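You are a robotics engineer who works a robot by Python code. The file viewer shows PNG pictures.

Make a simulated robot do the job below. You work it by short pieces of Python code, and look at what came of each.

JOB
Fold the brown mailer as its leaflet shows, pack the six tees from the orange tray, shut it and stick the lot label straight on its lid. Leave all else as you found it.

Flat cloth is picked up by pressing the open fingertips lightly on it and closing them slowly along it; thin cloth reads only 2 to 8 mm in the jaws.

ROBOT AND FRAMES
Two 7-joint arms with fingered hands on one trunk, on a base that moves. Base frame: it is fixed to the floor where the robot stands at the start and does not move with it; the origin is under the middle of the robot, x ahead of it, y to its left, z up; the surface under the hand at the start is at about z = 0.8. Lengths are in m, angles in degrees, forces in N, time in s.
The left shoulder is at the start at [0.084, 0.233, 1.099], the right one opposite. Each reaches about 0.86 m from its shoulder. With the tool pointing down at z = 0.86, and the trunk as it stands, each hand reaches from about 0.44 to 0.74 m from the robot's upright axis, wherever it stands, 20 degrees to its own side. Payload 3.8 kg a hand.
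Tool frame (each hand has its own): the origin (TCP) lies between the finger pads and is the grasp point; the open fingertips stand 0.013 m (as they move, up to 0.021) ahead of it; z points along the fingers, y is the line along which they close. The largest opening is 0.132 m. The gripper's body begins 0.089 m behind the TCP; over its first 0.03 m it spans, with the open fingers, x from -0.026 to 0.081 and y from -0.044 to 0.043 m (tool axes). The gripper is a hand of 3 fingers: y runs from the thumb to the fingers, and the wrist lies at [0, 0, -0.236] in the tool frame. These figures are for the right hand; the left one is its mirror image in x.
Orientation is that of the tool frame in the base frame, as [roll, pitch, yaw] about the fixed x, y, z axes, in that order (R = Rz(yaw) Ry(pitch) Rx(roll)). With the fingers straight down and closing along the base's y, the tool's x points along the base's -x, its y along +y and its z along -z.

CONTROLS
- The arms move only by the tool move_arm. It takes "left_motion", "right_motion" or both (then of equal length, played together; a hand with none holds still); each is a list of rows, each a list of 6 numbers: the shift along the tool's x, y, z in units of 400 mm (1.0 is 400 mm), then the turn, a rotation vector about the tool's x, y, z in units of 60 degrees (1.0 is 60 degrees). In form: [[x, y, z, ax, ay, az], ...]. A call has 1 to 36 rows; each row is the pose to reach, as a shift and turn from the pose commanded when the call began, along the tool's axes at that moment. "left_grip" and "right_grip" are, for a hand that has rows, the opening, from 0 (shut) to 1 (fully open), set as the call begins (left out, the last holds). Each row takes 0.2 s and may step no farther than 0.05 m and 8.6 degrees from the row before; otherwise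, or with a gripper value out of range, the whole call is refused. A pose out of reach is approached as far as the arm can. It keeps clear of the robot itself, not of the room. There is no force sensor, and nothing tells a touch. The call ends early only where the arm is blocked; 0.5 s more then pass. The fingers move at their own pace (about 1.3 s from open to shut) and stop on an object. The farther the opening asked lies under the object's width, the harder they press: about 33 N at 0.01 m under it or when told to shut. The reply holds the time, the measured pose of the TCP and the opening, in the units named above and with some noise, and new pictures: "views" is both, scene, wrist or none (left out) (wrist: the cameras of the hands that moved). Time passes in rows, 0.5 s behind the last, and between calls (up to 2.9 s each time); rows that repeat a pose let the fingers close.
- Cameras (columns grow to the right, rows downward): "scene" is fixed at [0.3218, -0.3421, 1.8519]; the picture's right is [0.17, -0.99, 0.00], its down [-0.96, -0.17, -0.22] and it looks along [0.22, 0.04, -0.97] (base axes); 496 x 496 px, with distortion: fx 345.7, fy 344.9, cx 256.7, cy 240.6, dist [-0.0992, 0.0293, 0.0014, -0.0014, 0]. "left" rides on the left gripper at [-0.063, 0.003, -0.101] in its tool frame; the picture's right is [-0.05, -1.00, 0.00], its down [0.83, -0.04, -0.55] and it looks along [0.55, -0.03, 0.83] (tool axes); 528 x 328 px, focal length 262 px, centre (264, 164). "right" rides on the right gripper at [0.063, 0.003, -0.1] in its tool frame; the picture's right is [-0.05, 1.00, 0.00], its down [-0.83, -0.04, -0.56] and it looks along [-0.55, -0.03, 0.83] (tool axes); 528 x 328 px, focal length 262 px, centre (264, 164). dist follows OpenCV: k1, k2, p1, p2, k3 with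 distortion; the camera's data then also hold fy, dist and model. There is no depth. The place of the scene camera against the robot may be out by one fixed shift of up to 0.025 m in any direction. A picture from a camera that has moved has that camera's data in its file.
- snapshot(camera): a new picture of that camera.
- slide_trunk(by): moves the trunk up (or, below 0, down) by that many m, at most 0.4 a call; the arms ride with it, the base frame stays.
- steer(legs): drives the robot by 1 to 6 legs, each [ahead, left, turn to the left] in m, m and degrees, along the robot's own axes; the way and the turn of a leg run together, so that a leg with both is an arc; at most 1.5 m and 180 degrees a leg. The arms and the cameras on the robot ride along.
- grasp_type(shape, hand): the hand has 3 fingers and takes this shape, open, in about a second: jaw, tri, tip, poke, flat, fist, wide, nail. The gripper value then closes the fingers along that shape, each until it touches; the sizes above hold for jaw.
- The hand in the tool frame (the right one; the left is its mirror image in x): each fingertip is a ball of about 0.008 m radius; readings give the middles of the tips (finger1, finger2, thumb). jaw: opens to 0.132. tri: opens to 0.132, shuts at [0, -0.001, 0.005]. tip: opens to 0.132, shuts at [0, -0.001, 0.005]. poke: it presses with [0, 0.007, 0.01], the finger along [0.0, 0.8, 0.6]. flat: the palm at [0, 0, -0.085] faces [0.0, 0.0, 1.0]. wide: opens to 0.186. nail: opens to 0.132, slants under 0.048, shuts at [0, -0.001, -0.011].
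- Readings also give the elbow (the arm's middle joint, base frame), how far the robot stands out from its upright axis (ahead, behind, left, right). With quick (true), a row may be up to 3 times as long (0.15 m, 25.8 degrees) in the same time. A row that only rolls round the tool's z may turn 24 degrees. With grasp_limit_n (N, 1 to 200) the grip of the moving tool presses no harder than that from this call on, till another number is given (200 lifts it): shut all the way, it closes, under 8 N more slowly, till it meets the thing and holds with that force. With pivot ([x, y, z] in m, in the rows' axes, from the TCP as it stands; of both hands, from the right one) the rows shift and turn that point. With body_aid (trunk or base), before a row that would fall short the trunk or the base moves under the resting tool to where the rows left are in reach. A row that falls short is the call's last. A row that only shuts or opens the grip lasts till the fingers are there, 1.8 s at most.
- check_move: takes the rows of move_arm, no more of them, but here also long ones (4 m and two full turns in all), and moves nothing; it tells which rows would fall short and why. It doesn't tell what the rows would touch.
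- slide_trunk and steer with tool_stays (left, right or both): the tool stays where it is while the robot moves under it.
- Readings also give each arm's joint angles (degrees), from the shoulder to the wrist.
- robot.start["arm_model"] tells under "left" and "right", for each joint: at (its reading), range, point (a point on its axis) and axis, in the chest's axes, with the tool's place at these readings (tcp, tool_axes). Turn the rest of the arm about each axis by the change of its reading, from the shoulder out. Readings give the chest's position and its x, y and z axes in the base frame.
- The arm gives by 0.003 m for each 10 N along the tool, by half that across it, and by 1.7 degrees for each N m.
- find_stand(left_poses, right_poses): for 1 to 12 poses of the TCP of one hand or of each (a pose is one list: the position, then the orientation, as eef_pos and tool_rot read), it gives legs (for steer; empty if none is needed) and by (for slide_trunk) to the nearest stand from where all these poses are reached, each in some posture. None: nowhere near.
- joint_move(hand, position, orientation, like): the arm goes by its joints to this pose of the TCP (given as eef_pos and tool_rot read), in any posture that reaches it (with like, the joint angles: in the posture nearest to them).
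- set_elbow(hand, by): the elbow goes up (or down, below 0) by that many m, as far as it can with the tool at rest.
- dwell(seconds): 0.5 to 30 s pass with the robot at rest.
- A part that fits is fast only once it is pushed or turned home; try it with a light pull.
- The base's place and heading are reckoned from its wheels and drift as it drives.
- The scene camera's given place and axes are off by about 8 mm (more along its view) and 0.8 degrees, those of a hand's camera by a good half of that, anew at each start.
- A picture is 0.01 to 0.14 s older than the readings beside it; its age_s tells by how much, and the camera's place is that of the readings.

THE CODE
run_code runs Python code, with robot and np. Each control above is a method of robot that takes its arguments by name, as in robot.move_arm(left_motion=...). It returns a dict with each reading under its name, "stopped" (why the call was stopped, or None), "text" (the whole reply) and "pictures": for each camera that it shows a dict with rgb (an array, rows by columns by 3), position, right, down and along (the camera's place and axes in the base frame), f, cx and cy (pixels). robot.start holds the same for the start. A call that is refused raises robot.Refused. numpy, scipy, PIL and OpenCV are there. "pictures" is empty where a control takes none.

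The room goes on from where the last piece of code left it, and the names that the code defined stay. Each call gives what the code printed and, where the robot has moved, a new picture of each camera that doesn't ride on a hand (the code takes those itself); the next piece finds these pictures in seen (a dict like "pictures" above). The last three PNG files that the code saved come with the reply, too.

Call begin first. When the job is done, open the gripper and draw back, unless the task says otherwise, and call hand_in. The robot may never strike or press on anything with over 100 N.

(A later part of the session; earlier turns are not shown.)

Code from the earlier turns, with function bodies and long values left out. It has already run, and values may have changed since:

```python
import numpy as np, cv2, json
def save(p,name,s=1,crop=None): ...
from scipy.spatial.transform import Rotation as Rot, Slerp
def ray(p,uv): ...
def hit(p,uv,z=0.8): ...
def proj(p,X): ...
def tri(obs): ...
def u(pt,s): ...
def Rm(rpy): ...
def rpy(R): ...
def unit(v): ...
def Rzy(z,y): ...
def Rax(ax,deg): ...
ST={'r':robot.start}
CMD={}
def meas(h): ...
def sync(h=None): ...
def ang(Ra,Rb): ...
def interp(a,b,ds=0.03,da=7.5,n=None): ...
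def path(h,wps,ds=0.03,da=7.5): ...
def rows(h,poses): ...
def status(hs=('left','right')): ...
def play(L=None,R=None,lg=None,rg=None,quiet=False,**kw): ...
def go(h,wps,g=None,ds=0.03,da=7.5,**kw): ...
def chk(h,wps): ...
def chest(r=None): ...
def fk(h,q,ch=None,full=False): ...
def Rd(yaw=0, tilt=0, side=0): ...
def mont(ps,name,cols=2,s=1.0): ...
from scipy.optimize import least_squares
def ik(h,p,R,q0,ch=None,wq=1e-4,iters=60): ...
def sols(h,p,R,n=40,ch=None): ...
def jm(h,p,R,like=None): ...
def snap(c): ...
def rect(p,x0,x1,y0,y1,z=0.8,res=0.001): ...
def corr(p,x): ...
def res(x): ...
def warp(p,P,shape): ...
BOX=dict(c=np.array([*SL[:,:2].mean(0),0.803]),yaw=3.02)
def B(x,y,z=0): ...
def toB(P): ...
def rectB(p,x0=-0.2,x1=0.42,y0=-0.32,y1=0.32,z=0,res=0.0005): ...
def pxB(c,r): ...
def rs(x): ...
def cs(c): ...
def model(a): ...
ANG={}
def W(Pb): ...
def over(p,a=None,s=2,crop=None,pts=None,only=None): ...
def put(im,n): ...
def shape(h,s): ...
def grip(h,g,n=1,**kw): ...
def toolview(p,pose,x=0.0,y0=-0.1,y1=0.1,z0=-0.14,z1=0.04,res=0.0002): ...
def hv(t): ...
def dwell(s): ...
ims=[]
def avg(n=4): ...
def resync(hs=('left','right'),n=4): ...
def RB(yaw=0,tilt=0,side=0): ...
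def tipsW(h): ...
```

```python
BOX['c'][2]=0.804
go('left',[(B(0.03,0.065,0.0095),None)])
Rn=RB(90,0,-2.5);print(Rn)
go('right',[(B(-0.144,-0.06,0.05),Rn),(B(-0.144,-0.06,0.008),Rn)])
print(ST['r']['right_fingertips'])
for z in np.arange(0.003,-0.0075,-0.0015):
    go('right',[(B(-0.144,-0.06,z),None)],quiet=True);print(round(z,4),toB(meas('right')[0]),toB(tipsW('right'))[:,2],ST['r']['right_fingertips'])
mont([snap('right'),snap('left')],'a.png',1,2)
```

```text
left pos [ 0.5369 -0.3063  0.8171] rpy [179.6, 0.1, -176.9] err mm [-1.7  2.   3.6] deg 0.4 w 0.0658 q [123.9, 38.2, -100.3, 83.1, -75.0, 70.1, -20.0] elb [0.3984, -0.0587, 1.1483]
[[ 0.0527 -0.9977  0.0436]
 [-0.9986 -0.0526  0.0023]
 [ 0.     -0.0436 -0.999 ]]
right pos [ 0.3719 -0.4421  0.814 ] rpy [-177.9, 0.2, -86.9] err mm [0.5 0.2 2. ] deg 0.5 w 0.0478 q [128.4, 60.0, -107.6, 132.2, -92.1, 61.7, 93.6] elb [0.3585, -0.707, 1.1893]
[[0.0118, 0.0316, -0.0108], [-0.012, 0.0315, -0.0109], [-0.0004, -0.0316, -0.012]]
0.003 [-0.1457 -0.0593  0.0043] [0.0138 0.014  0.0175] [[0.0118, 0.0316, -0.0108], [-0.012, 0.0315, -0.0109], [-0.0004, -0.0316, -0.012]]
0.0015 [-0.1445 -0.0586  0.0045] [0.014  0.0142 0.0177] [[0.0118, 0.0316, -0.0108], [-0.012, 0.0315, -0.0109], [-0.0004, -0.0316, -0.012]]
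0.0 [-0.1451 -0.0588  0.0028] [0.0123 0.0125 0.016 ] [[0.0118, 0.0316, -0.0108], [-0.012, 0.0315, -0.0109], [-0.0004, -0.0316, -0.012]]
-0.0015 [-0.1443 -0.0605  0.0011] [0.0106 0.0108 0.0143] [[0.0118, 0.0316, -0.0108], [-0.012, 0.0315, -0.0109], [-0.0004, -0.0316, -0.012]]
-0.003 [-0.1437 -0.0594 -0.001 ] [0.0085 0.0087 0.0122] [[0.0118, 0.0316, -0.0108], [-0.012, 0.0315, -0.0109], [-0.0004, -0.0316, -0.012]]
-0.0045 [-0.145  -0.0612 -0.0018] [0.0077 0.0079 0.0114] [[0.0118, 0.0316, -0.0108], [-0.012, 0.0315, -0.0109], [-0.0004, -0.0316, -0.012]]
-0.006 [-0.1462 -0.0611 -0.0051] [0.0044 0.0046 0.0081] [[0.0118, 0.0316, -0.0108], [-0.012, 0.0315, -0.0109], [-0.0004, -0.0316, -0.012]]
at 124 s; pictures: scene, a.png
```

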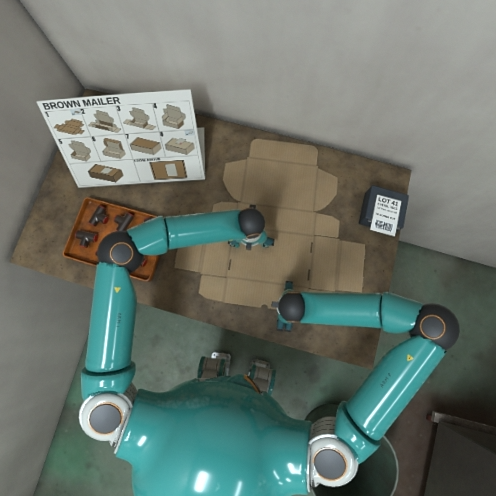

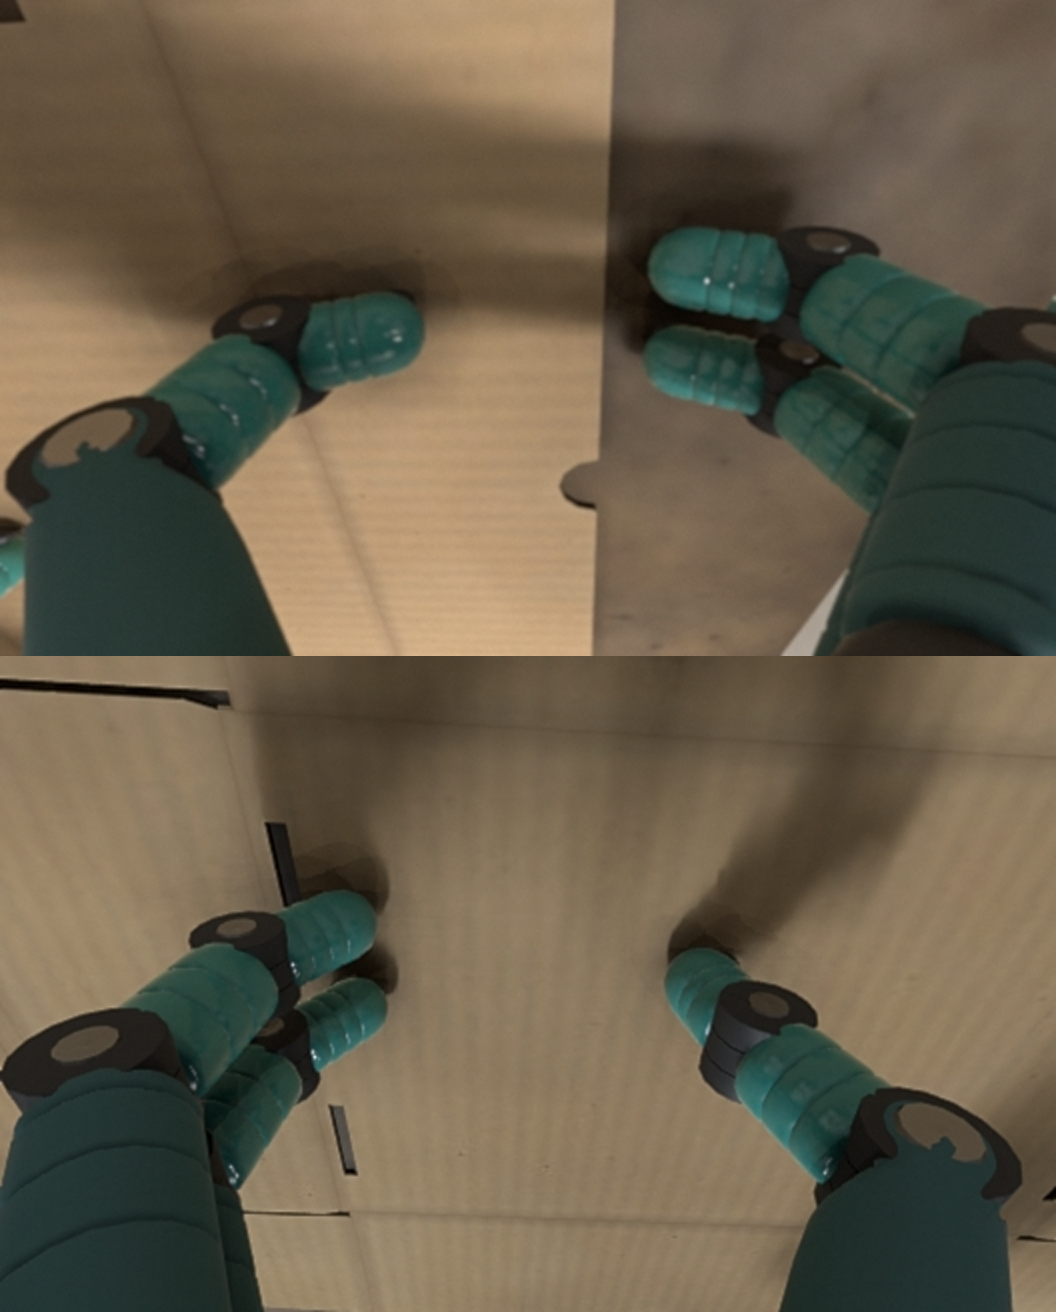

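```python
def rep(h,n=4):
    a=avg(n)[h];print(h,'cmd',toB(CMD[h][0]),'meas',toB(a[0]),'d',np.round((toB(a[0])-toB(CMD[h][0]))*1000,1),'rot',np.round(np.degrees(Rot.from_matrix(CMD[h][1].T@a[1]).as_rotvec()),1),'tipsB',toB(a[2]@a[1].T+a[0]).round(4).tolist())
rep('right')
for z in [-0.0075,-0.009]:
    go('right',[(B(-0.144,-0.06,z),None)],quiet=True);rep('right')
rep('left')
```

```text
right cmd [-0.144 -0.06  -0.006] meas [-0.1461 -0.061  -0.0051] d [-2.1 -1.   0.9] rot [-0.3 -0.3 -0.1] tipsB [[-0.178, -0.0729, 0.0044], [-0.178, -0.0491, 0.0046], [-0.1149, -0.0607, 0.0081]]
right cmd [-0.144  -0.06   -0.0075] meas [-0.1451 -0.0616 -0.0052] d [-1.1 -1.6  2.3] rot [-0.3 -0.3 -0.1] tipsB [[-0.1768, -0.0736, 0.0043], [-0.177, -0.0497, 0.0045], [-0.114, -0.0612, 0.008]]
right cmd [-0.144 -0.06  -0.009] meas [-0.1449 -0.0605 -0.0049] d [-0.9 -0.5  4.1] rot [-0.  -0.2 -0. ] tipsB [[-0.1761, -0.0723, 0.0043], [-0.1769, -0.0485, 0.0047], [-0.1139, -0.0601, 0.0085]]
left cmd [0.03   0.065  0.0095] meas [0.0284 0.0668 0.013 ] d [-1.6  1.8  3.5] rot [-0.3 -0.   0.1] tipsB [[0.04, 0.1074, 0.0081], [0.0161, 0.1082, 0.0077], [0.0279, 0.025, 0.0084]]
at 133 s; pictures: scene
```

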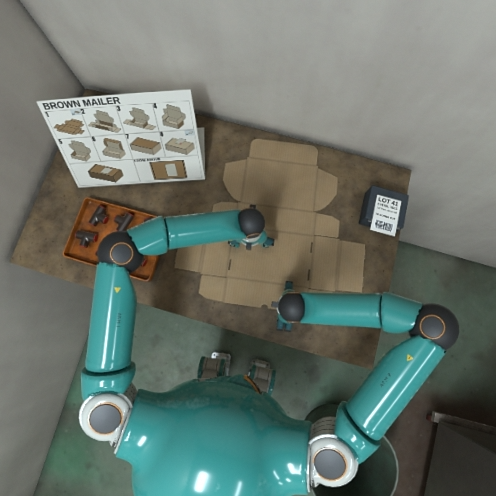

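```python
go('right',[(B(-0.144,-0.06,-0.0062),None)],quiet=True)
go('right',[(B(-0.130,-0.06,-0.0062),None)],ds=0.002,quiet=True);rep('right');i1=snap('right')
go('right',[(B(-0.128,-0.06,-0.003),None),(B(-0.127,-0.06,0.012),None)],ds=0.002,quiet=True);rep('right');i2=snap('right')
mont([i1,i2],'a.png',1,2)
```

```text
right cmd [-0.13   -0.06   -0.0062] meas [-0.1323 -0.0603 -0.0041] d [-2.3 -0.3  2.1] rot [-0.2 -0.2 -0.1] tipsB [[-0.1645, -0.0724, 0.0058], [-0.1638, -0.0489, 0.0056], [-0.101, -0.0605, 0.0094]]
right cmd [-0.127 -0.06   0.012] meas [-0.1289 -0.0604  0.0131] d [-1.9 -0.4  1.1] rot [-0.2 -0.2 -0.1] tipsB [[-0.1605, -0.0727, 0.0223], [-0.1613, -0.0489, 0.0228], [-0.0964, -0.0602, 0.0256]]
at 142 s; pictures: scene, a.png
```

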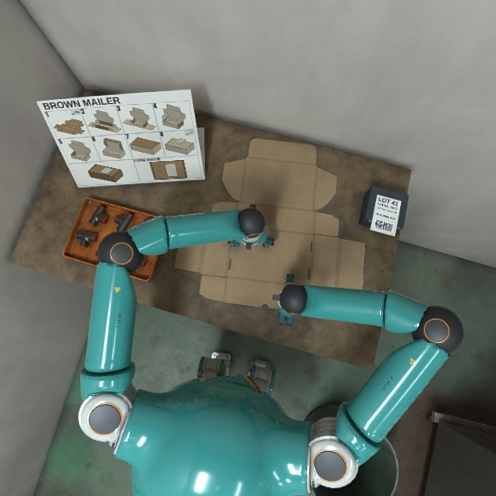

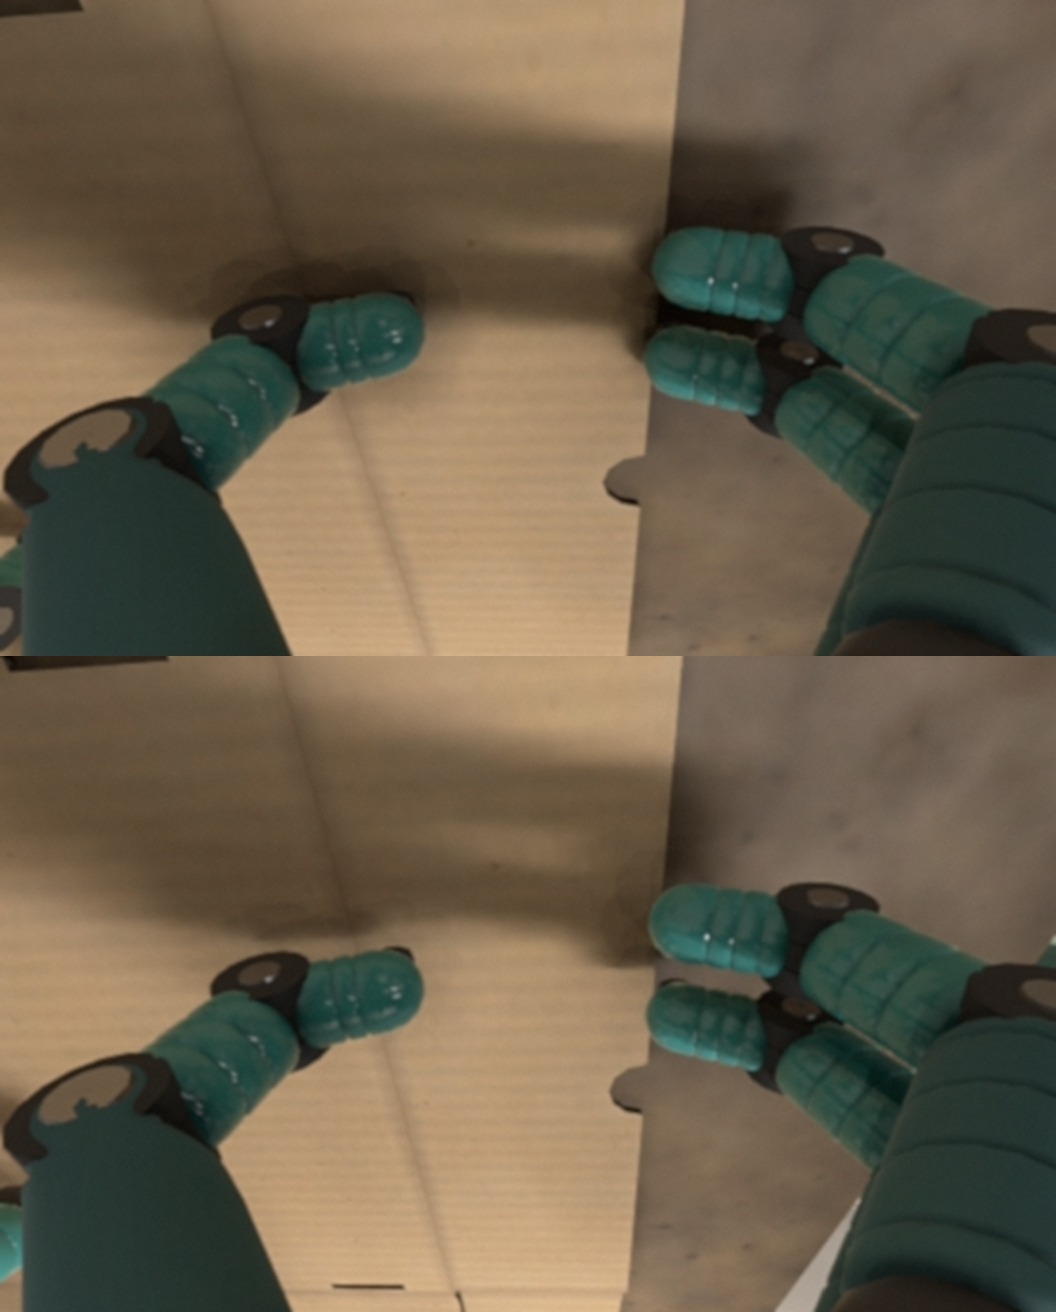

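```python
def views(a=None,cams=('right','left'),s=2,crop=(150,110,420,350),sc=4,only=None):
    global P
    P={c:cs(c) for c in ('left','right','scene')}
    for c,n in zip(cams,('a.png','b.png')): put(over(P[c],a,s,only=only),n)
    put(over(P['scene'],a,sc,crop,only=only),'c.png')
views({'F':12})
```

```text
at 142 s; pictures: a.png, b.png, c.png
```

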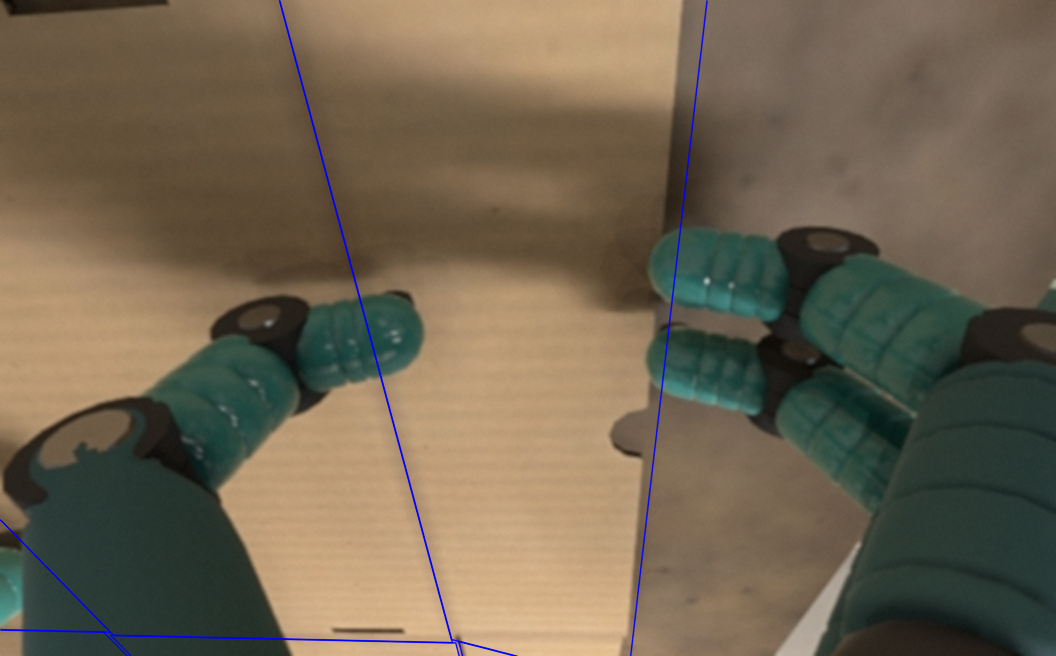

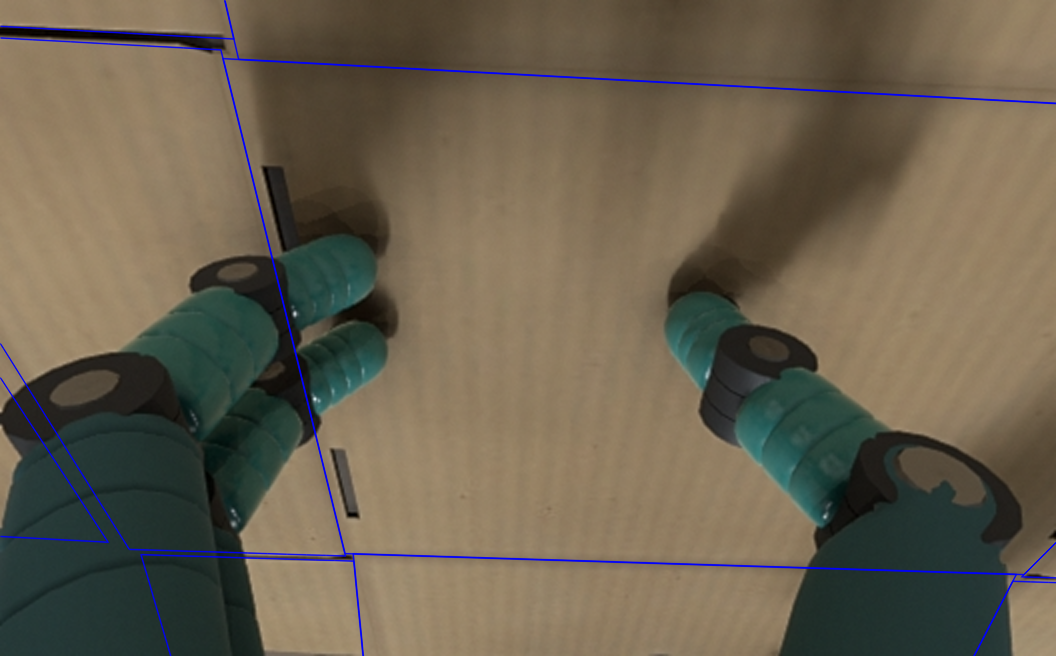

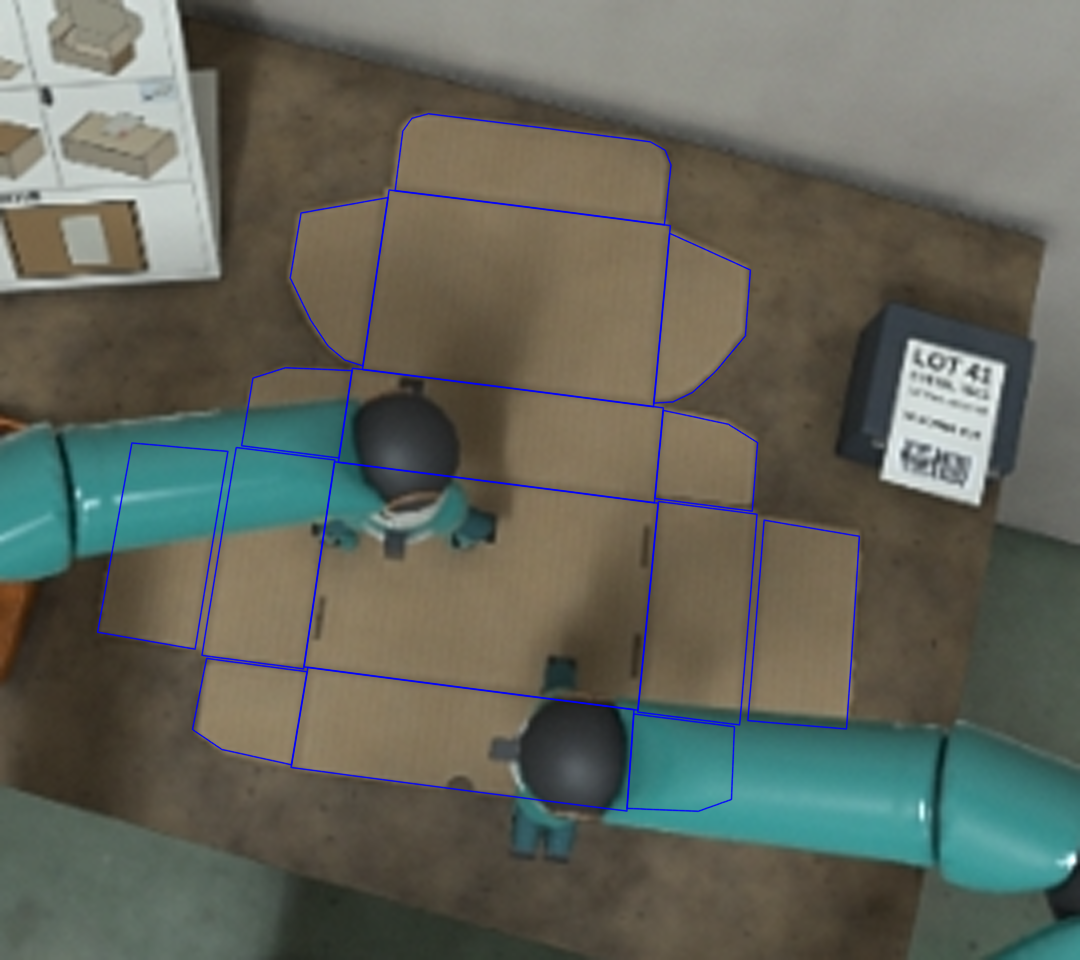

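```python
BOX['yaw']=3.7;BOX['c']=BOX['c']+np.array([0.001,0,0])
c0=toB(CMD['right'][0]);print(c0)
def arcF(th,r=0.0785): return np.array([-0.0815-r*np.cos(np.radians(th)),0,r*np.sin(np.radians(th))])
off=c0-arcF(12)
wp=[(B(*(arcF(t,0.078)+off)),None) for t in np.arange(15,41,3)]
go('right',wp,quiet=True);i1=cs('right')
wp=[(B(*(arcF(t,0.078)+off)),None) for t in np.arange(41,66,3)]
go('right',wp);i2=cs('right')
mont([over(i1,{'F':39}),over(i2,{'F':65})],'a.png',1)
```

```text
[-0.1287 -0.0584  0.012 ]
right pos [ 0.4316 -0.4375  0.8719] rpy [-177.7, 0.2, -86.9] err mm [-0.5  1.   1.5] deg 0.3 w 0.0479 q [131.7, 61.7, -102.4, 120.2, -79.3, 67.7, 78.3] elb [0.3484, -0.7143, 1.2119]
at 146 s; pictures: scene, a.png
```

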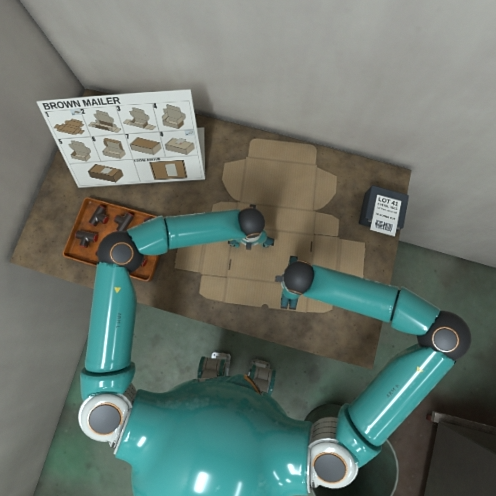

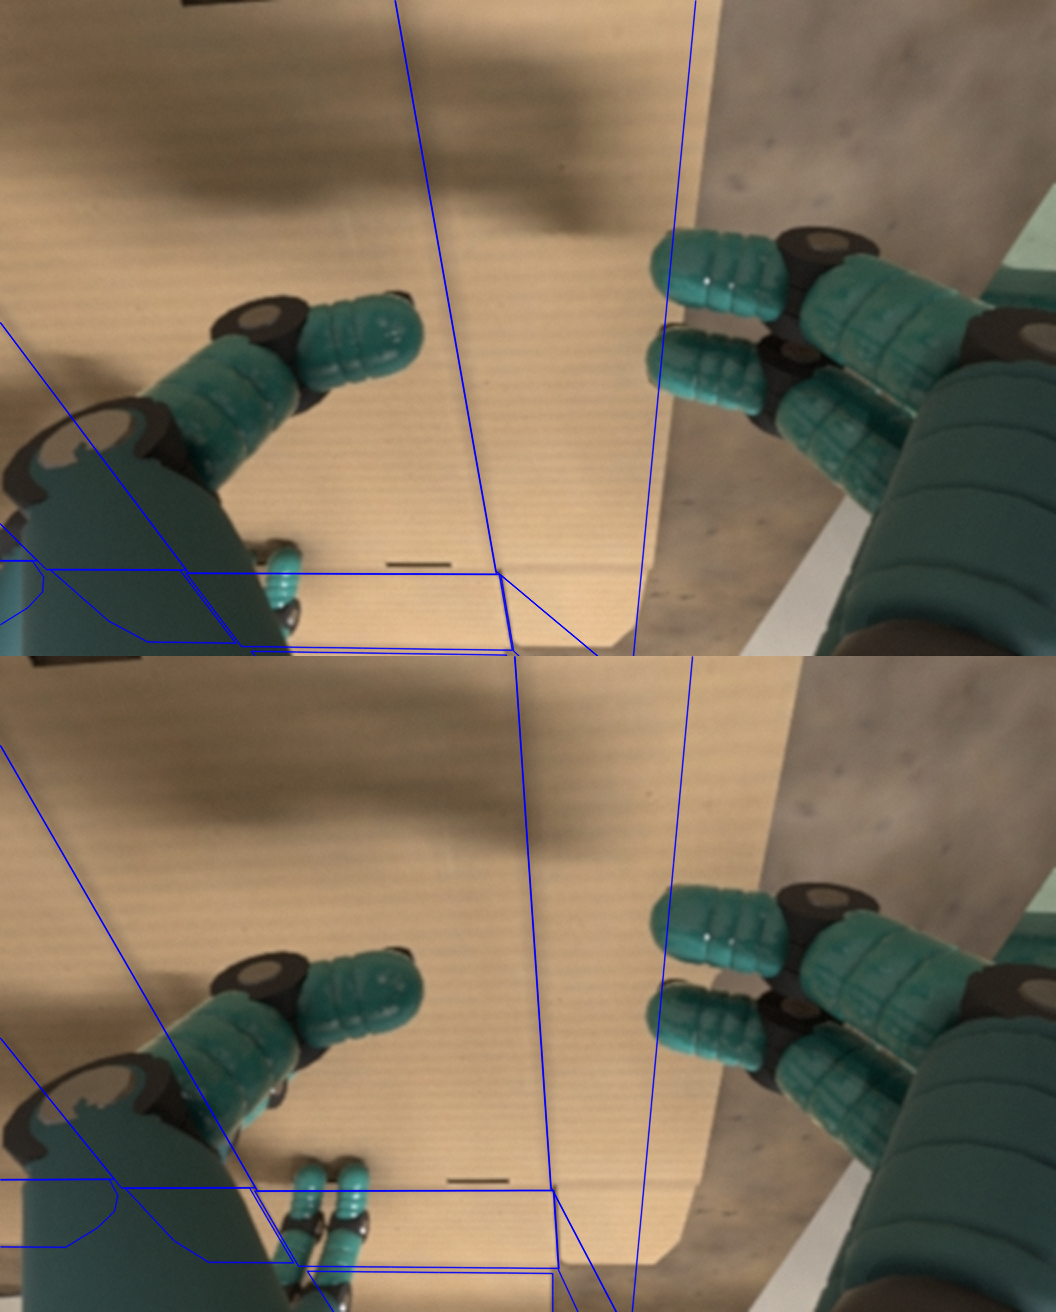

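```python
def fit(obs,free,a0=None,pose=True,apply=True,prior=None):
    # obs: (pic, uv, panel, i) vertex ; or (pic, uv, panel, (i,j)) point on edge line ; or (pic,uv,panel,[x,y]) local point
    a0=dict(ANG if a0 is None else a0);c0=BOX['c'].copy();y0=BOX['yaw']
    def un(x):
        a=dict(a0);a.update({k:x[i] for i,k in enumerate(free)})
        if pose: BOX['c']=c0+np.r_[x[-3:-1]*0.001,0];BOX['yaw']=y0+x[-1]
        return a
    def rs(x):
        m=model(un(x));r=[]
        for p,uv,n,i in obs:
            if isinstance(i,tuple):
                A=W(m[n][i[0]]);Bb=W(m[n][i[1]]);nn=unit(np.cross(A-p['position'],Bb-p['position']));r.append(ray(p,uv)[0]@nn*p['f'])
            elif isinstance(i,list):
                T=m['_'+n];r+=list(proj(p,W(T[0]@np.array([*i,0])+T[1]))[0]-uv)
            else: r+=list(proj(p,W(m[n][i]))[0]-uv)
        return np.r_[r,(x-x0)*0.01]
    x0=np.array([a0.get(k,0) for k in free]+([0,0,0] if pose else []),float)
    s=least_squares(rs,x0,diff_step=None,x_scale=1.0);a=un(s.x)
    print({k:round(a[k],1) for k in free},'box',BOX['c'],round(BOX['yaw'],2),'res',np.round(s.fun[:-len(x0)],1))
    if apply: ANG.update(a)
    else: BOX['c']=c0;BOX['yaw']=y0
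    return a
fit([(i2,u((801,10),2),'F',(2,3)),(i2,u((697,515),2),'F',(2,3)),(i2,u((478,525),2),'base',[-0.043,0.122]),(i2,u((553,530),2),'base',1),(i2,u((515,5),2),'base',(0,1))],['F'],{'F':5})
views(ANG)
```

```text
{'F': np.float64(-3.0)} box [ 0.5128 -0.3775  0.804 ] 3.56 res [ 1.1 -1.8 -0.3 -0.4 -1.2  0.5  0.9]
at 146 s; pictures: a.png, b.png, c.png
```

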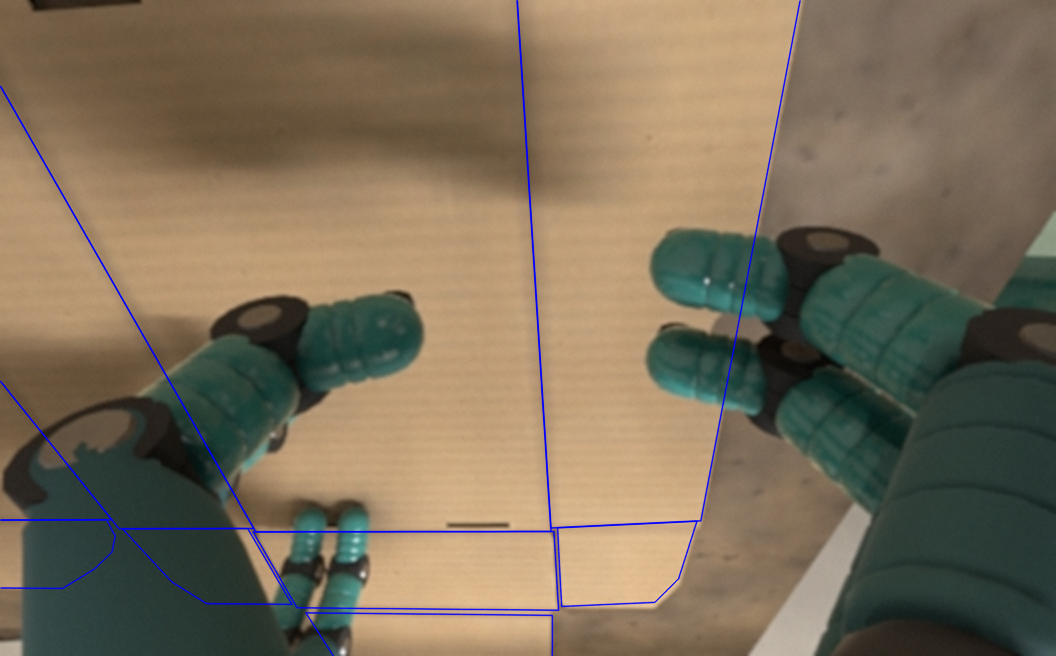

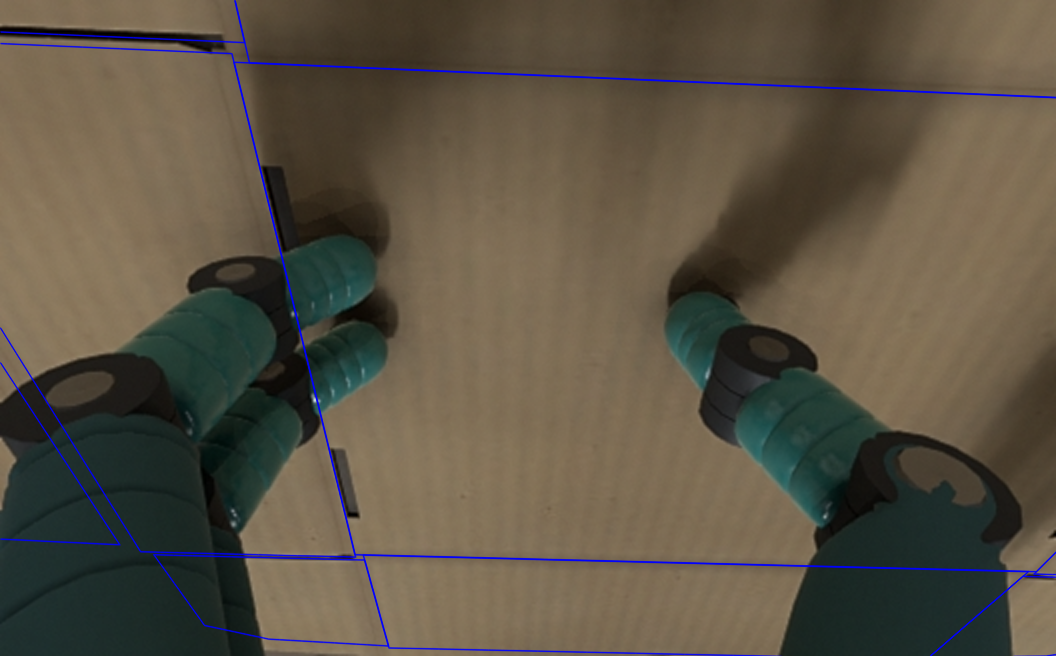

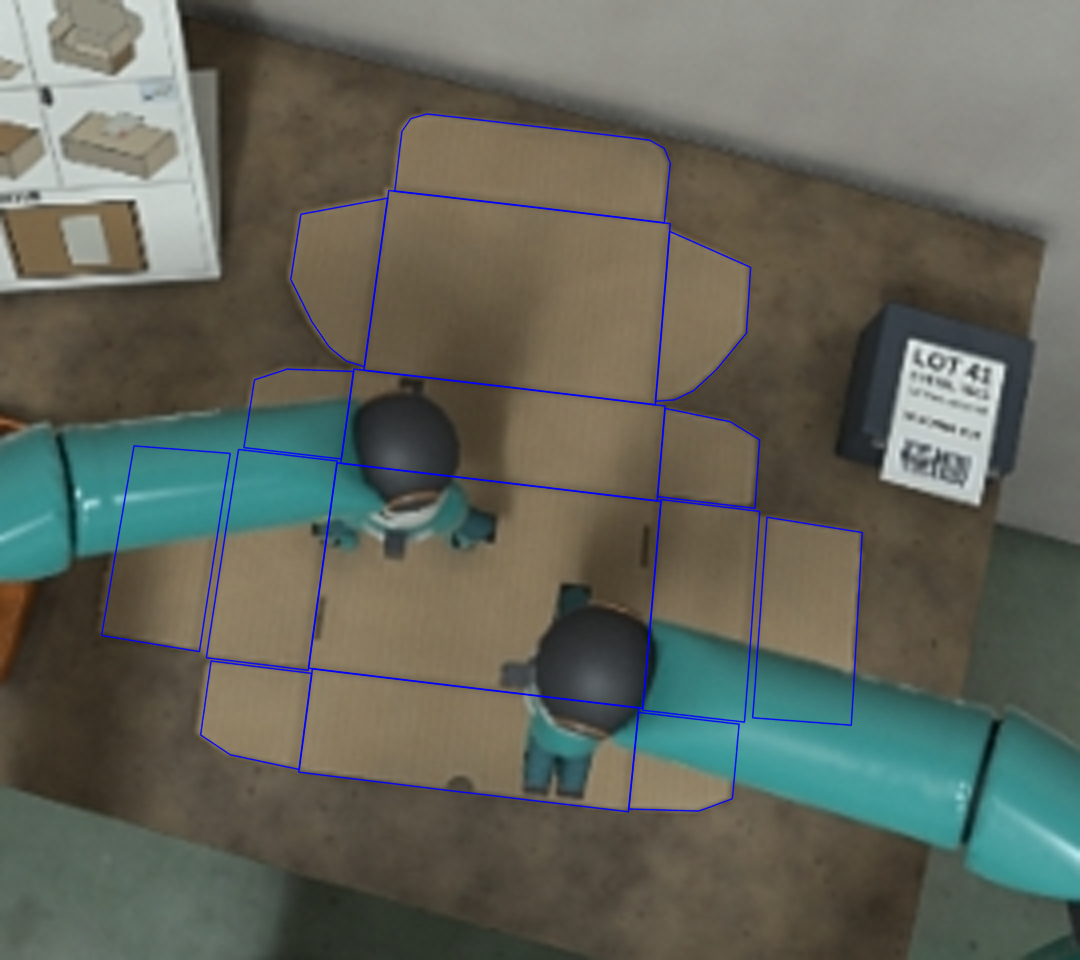

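```python
BOX['c']=np.array([0.513,-0.3748,0.803]);BOX['yaw']=3.6;ANG['F']=0
Rn=RB(90,0,-2.5)
go('right',[(B(-0.146,-0.04,0.06),Rn),(B(-0.146,-0.04,0.01),Rn)],quiet=True)
go('left',[(B(0.03,0.065,0.035),None)],quiet=True)
go('left',[(B(0.055,0.02,0.035),RB(0,-10))],g=1,quiet=True)
go('left',[(B(0.055,0.02,0.02),None),(B(0.055,0.02,0.008),None)],ds=0.005,quiet=True);rep('left')
go('right',[(B(-0.146,-0.04,-0.0055),None)],ds=0.005,quiet=True);rep('right',2)
views(ANG)
```

```text
left cmd [0.055 0.02  0.008] meas [0.0543 0.0212 0.0116] d [-0.7  1.2  3.6] rot [-0.6 -0.4 -0.5] tipsB [[0.0651, 0.0957, 0.0056], [0.0411, 0.0958, 0.01], [0.0538, -0.0547, 0.0065]]
right cmd [-0.146  -0.04   -0.0055] meas [-0.1464 -0.0411 -0.0027] d [-0.4 -1.1  2.8] rot [-0.1 -0.3  0. ] tipsB [[-0.178, -0.0534, 0.0065], [-0.1788, -0.0296, 0.007], [-0.1139, -0.041, 0.0099]]
at 156 s; pictures: scene, a.png, b.png, c.png
```

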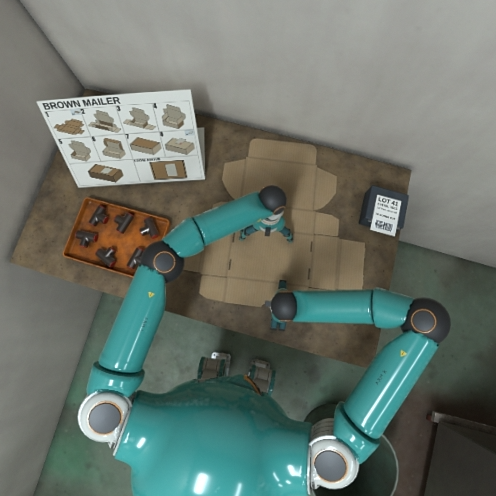

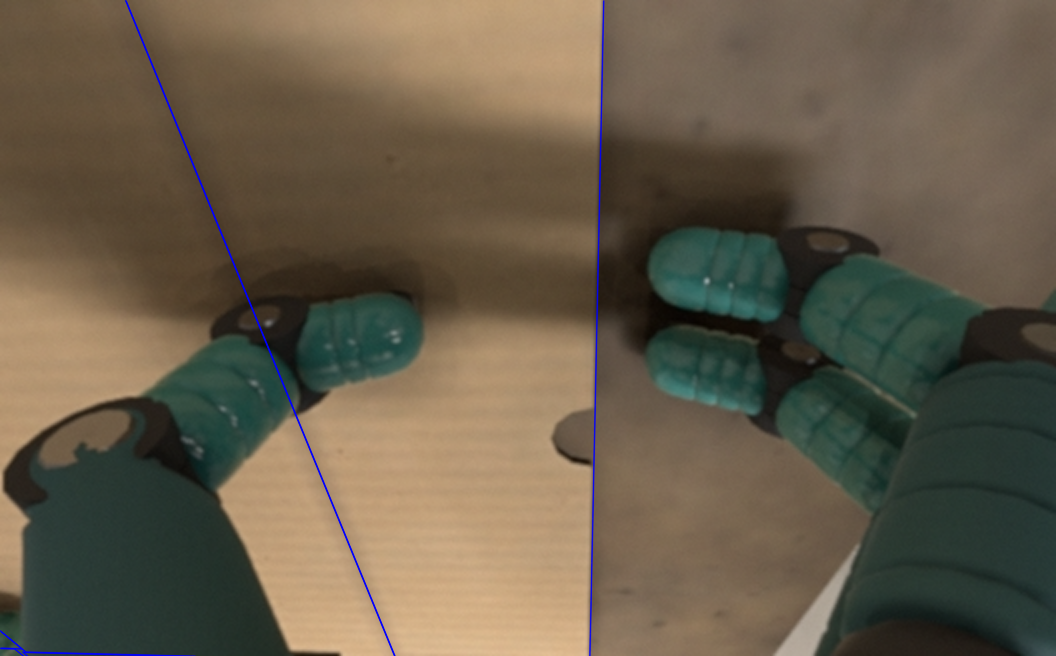

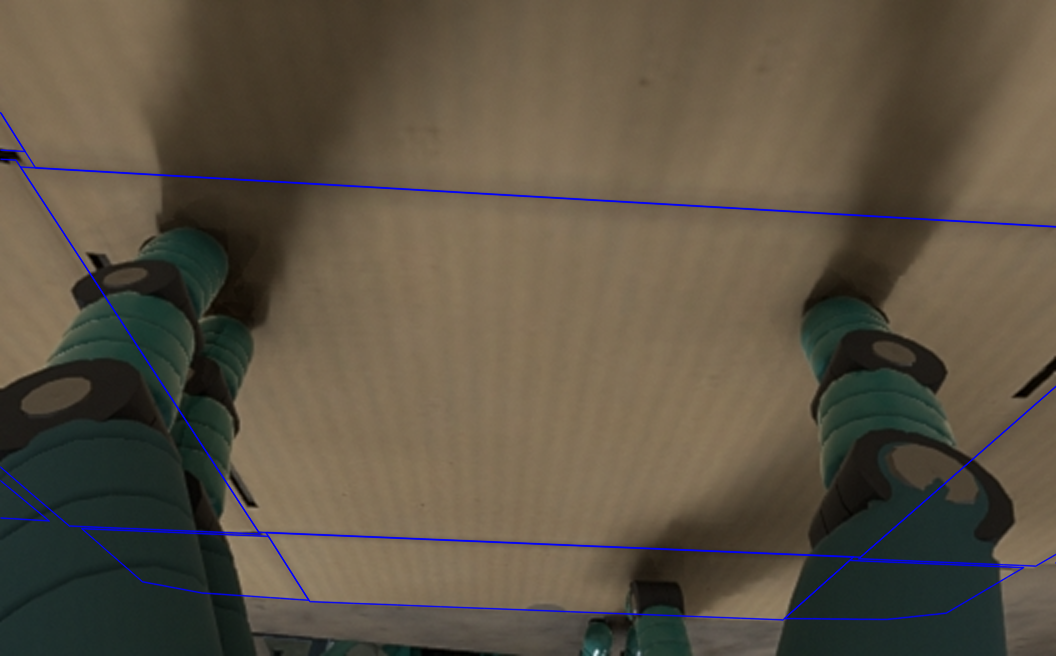

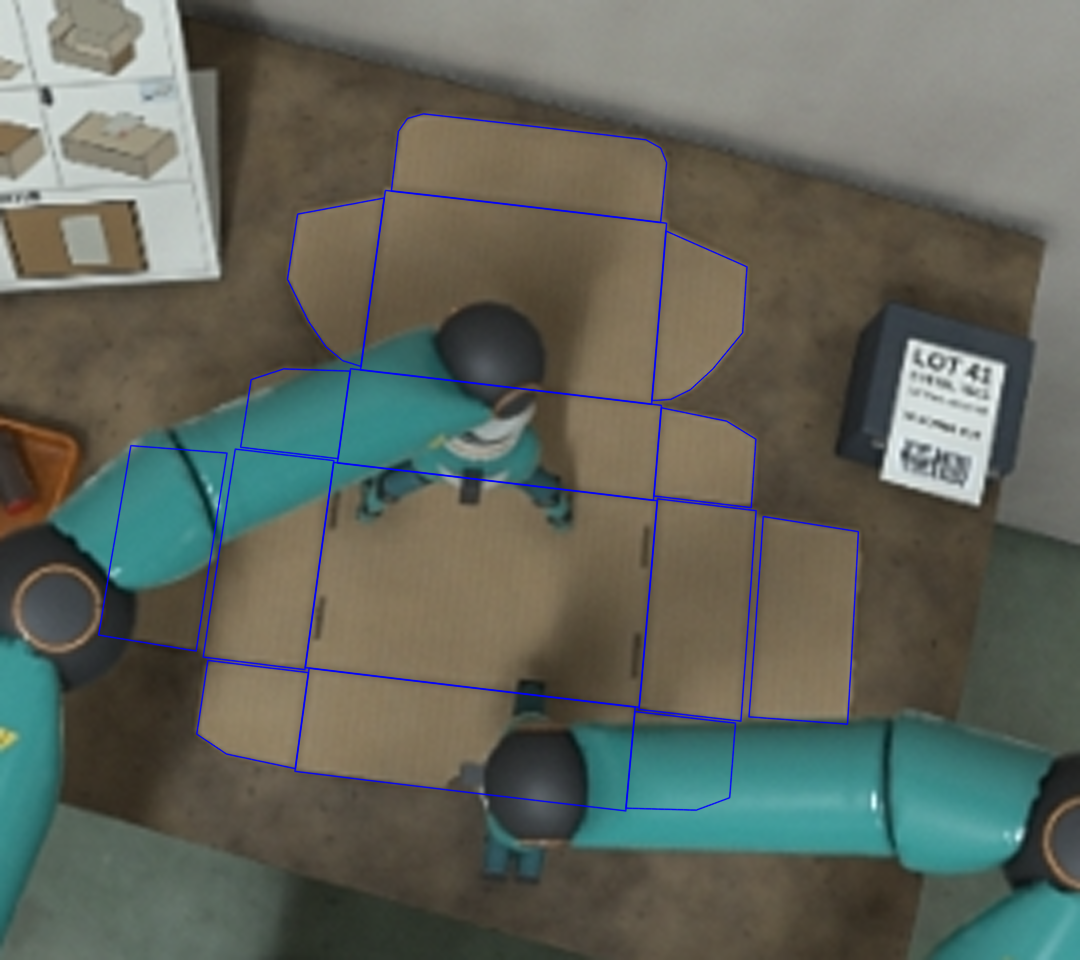

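```python
go('right',[(B(-0.1305,-0.04,-0.0055),None)],ds=0.002,quiet=True)
off=np.array([-0.1305,-0.04,-0.004])-arcF(0)
ims=[over(cs('right'),{'F':0},1.2)]
def rF(t): return 0.0785-0.004*min(t,30)/30-0.003*max(t-30,0)/30
for t0,t1 in [(1,10),(12,20),(22,30),(32,40),(42,50)]:
    go('right',[(B(*(arcF(t,rF(t))+off)),None) for t in np.arange(t0,t1+.1,2 if t0>1 else 1.5)],quiet=True)
    print(t1,np.round((toB(meas('right')[0])-toB(CMD['right'][0]))*1000,1),np.round((toB(meas('left')[0])-toB(CMD['left'][0]))*1000,1))
    ims.append(over(cs('right'),{'F':t1},1.2))
mont(ims,'a.png',2);put(over(cs('left'),{'F':50}),'b.png')
```

```text
10 [-1.  -1.8  3.2] [-0.5  1.4  3.7]
20 [0.2 0.1 1.6] [-0.   1.6  4.8]
30 [-0.8 -1.8  0.8] [-0.1  1.6  4.5]
40 [-0.1 -0.8  2.3] [-0.1  1.2  4.8]
50 [-1.3 -1.2  0.7] [-0.1  1.3  4.8]
at 166 s; pictures: scene, a.png, b.png
```

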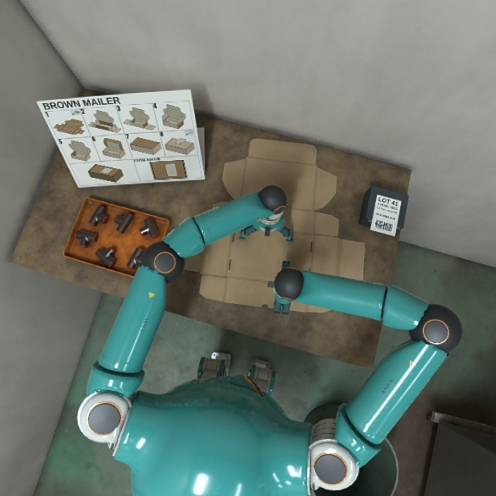

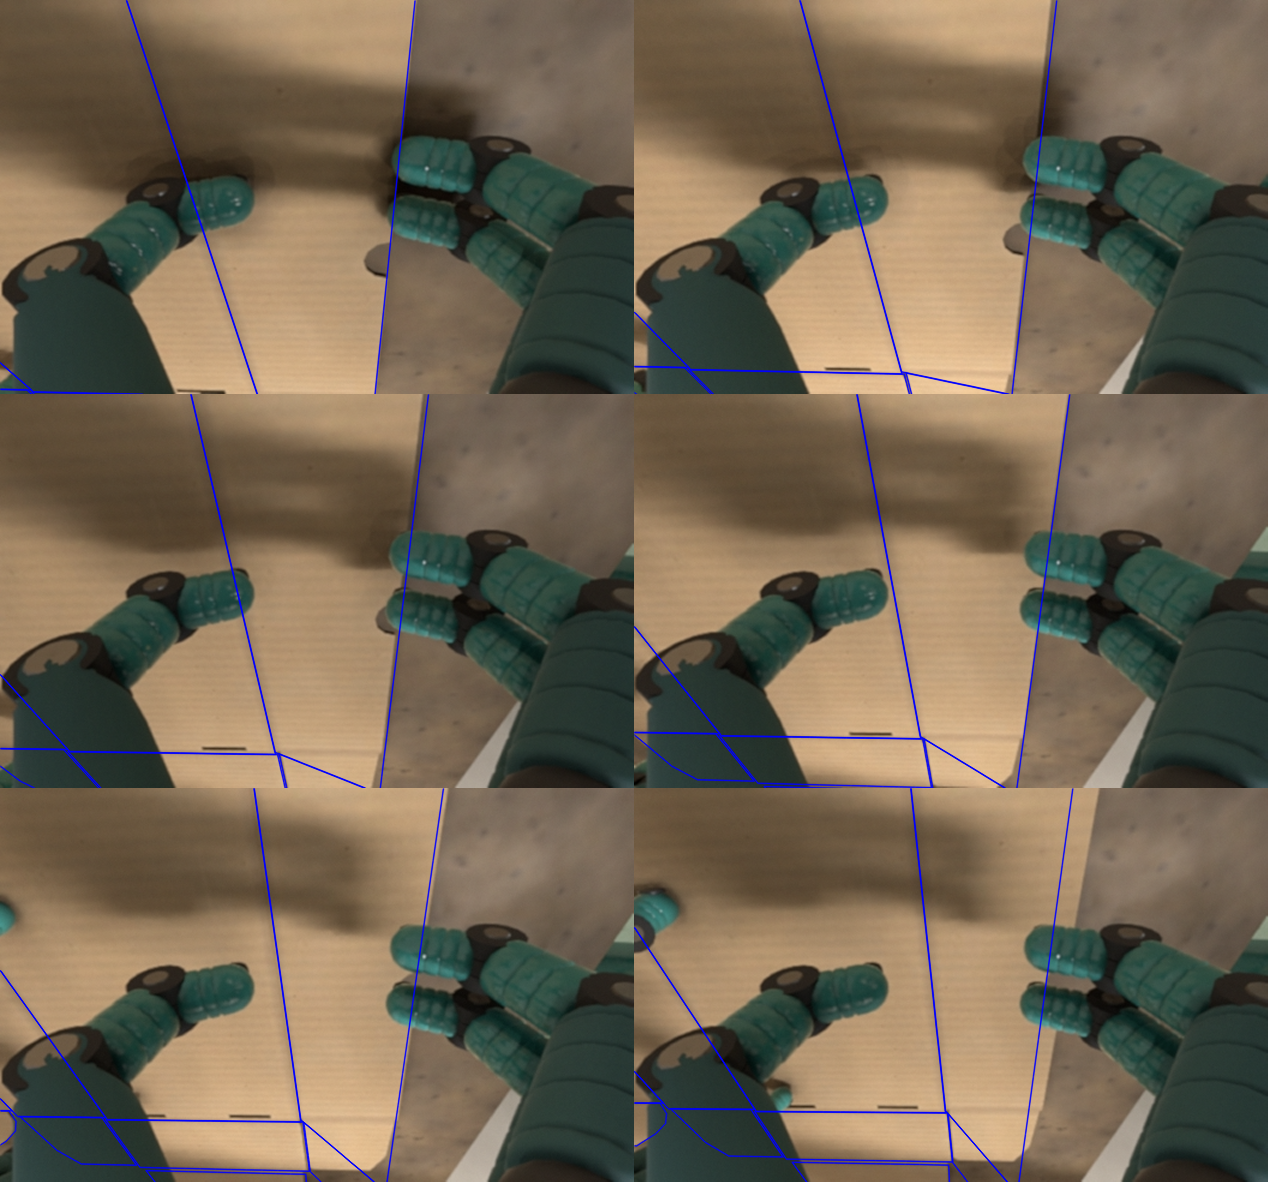

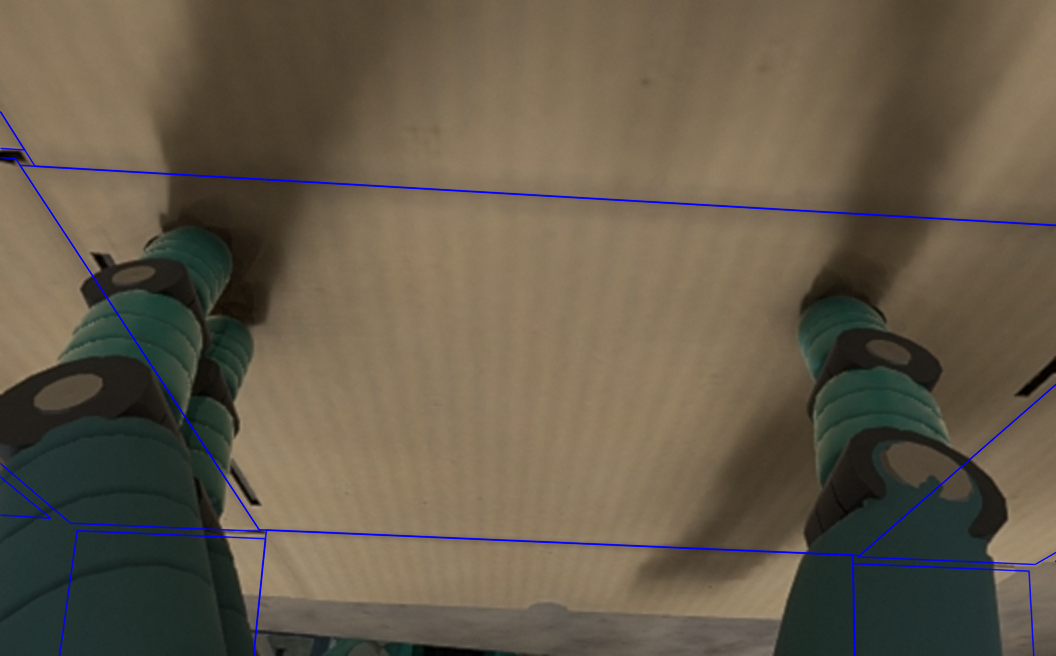

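```python
def tcp_for(h,R,Pw,loc): return np.array(Pw)-R@np.array(loc)
FN=np.array([0,0.0316,-0.0108])
Rn=RB(90,0,-13)
def tipgo(h,pts,R,loc,**kw): return go(h,[(tcp_for(h,R,B(*p),loc),R) for p in pts],**kw)
tipgo('right',[(-0.178,-0.04,0.05),(-0.178,-0.04,0.012)],Rn,FN,quiet=True)
for z in [0.006,0.004,0.002]:
    tipgo('right',[(-0.178,-0.04,z)],Rn,FN,quiet=True);rep('right',2)
tipgo('right',[(-0.178,-0.04,0.003)],Rn,FN,quiet=True)
ims=[]
for x in [-0.170,-0.166,-0.163]:
    tipgo('right',[(x,-0.04,0.003)],Rn,FN,ds=0.002,quiet=True);rep('right',2);ims.append(over(cs('right'),{'F':0},3,(250,90,450,260)))
for z in [0.007,0.011,0.016]:
    tipgo('right',[(-0.162,-0.04,z)],Rn,FN,ds=0.002,quiet=True);rep('right',2);ims.append(over(cs('right'),{'F':0},3,(250,90,450,260)))
mont(ims,'a.png',2);put(over(cs('left'),{'F':0},4,(130,230,430,328)),'b.png')
```

```text
right cmd [-0.1448 -0.04    0.0026] meas [-0.1461 -0.0398  0.0044] d [-1.3  0.2  1.9] rot [ 0.  -0.4  0.1] tipsB [[-0.1788, -0.0517, 0.0076], [-0.179, -0.0276, 0.0084], [-0.1165, -0.0397, 0.0228]]
right cmd [-0.1448 -0.04    0.0006] meas [-0.1453 -0.0404  0.0015] d [-0.5 -0.4  0.9] rot [ 0.1 -0.4 -0. ] tipsB [[-0.178, -0.0523, 0.0046], [-0.1783, -0.0282, 0.0054], [-0.1157, -0.0402, 0.0199]]
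right cmd [-0.1448 -0.04   -0.0014] meas [-0.1451 -0.0395  0.0012] d [-0.3  0.5  2.6] rot [-0.1 -0.4  0.1] tipsB [[-0.1769, -0.0516, 0.0049], [-0.178, -0.0273, 0.0052], [-0.1154, -0.0394, 0.0195]]
right cmd [-0.1368 -0.04   -0.0004] meas [-0.1368 -0.0402  0.0011] d [-0.1 -0.2  1.5] rot [-0.1 -0.4  0.1] tipsB [[-0.1696, -0.052, 0.0046], [-0.1695, -0.0285, 0.0047], [-0.1072, -0.0401, 0.0194]]
right cmd [-0.1328 -0.04   -0.0004] meas [-0.1338 -0.0403 -0.0002] d [-1.1 -0.3  0.2] rot [-0.  -0.4  0.1] tipsB [[-0.1666, -0.0521, 0.0033], [-0.1666, -0.0286, 0.0033], [-0.1042, -0.0403, 0.0181]]
right cmd [-0.1298 -0.04   -0.0004] meas [-0.1309 -0.0397  0.0012] d [-1.2  0.3  1.6] rot [-0.1 -0.4 -0. ] tipsB [[-0.1645, -0.052, 0.0044], [-0.1647, -0.0274, 0.0047], [-0.1013, -0.0395, 0.0195]]
right cmd [-0.1288 -0.04    0.0036] meas [-0.1305 -0.0415  0.0037] d [-1.7 -1.5  0.2] rot [-0.2 -0.4 -0. ] tipsB [[-0.1641, -0.053, 0.0069], [-0.1627, -0.029, 0.0064], [-0.1008, -0.0414, 0.022]]
right cmd [-0.1288 -0.04    0.0076] meas [-0.1304 -0.0403  0.0105] d [-1.6 -0.3  2.9] rot [-0.  -0.4  0.1] tipsB [[-0.1628, -0.0526, 0.0141], [-0.1634, -0.0277, 0.0144], [-0.1008, -0.0402, 0.0288]]
right cmd [-0.1288 -0.04    0.0126] meas [-0.1291 -0.041   0.0136] d [-0.3 -1.   1.1] rot [ 0.  -0.5  0.1] tipsB [[-0.1616, -0.0533, 0.0172], [-0.1621, -0.0283, 0.0175], [-0.0995, -0.0409, 0.032]]
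at 185 s; pictures: scene, a.png, b.png
```

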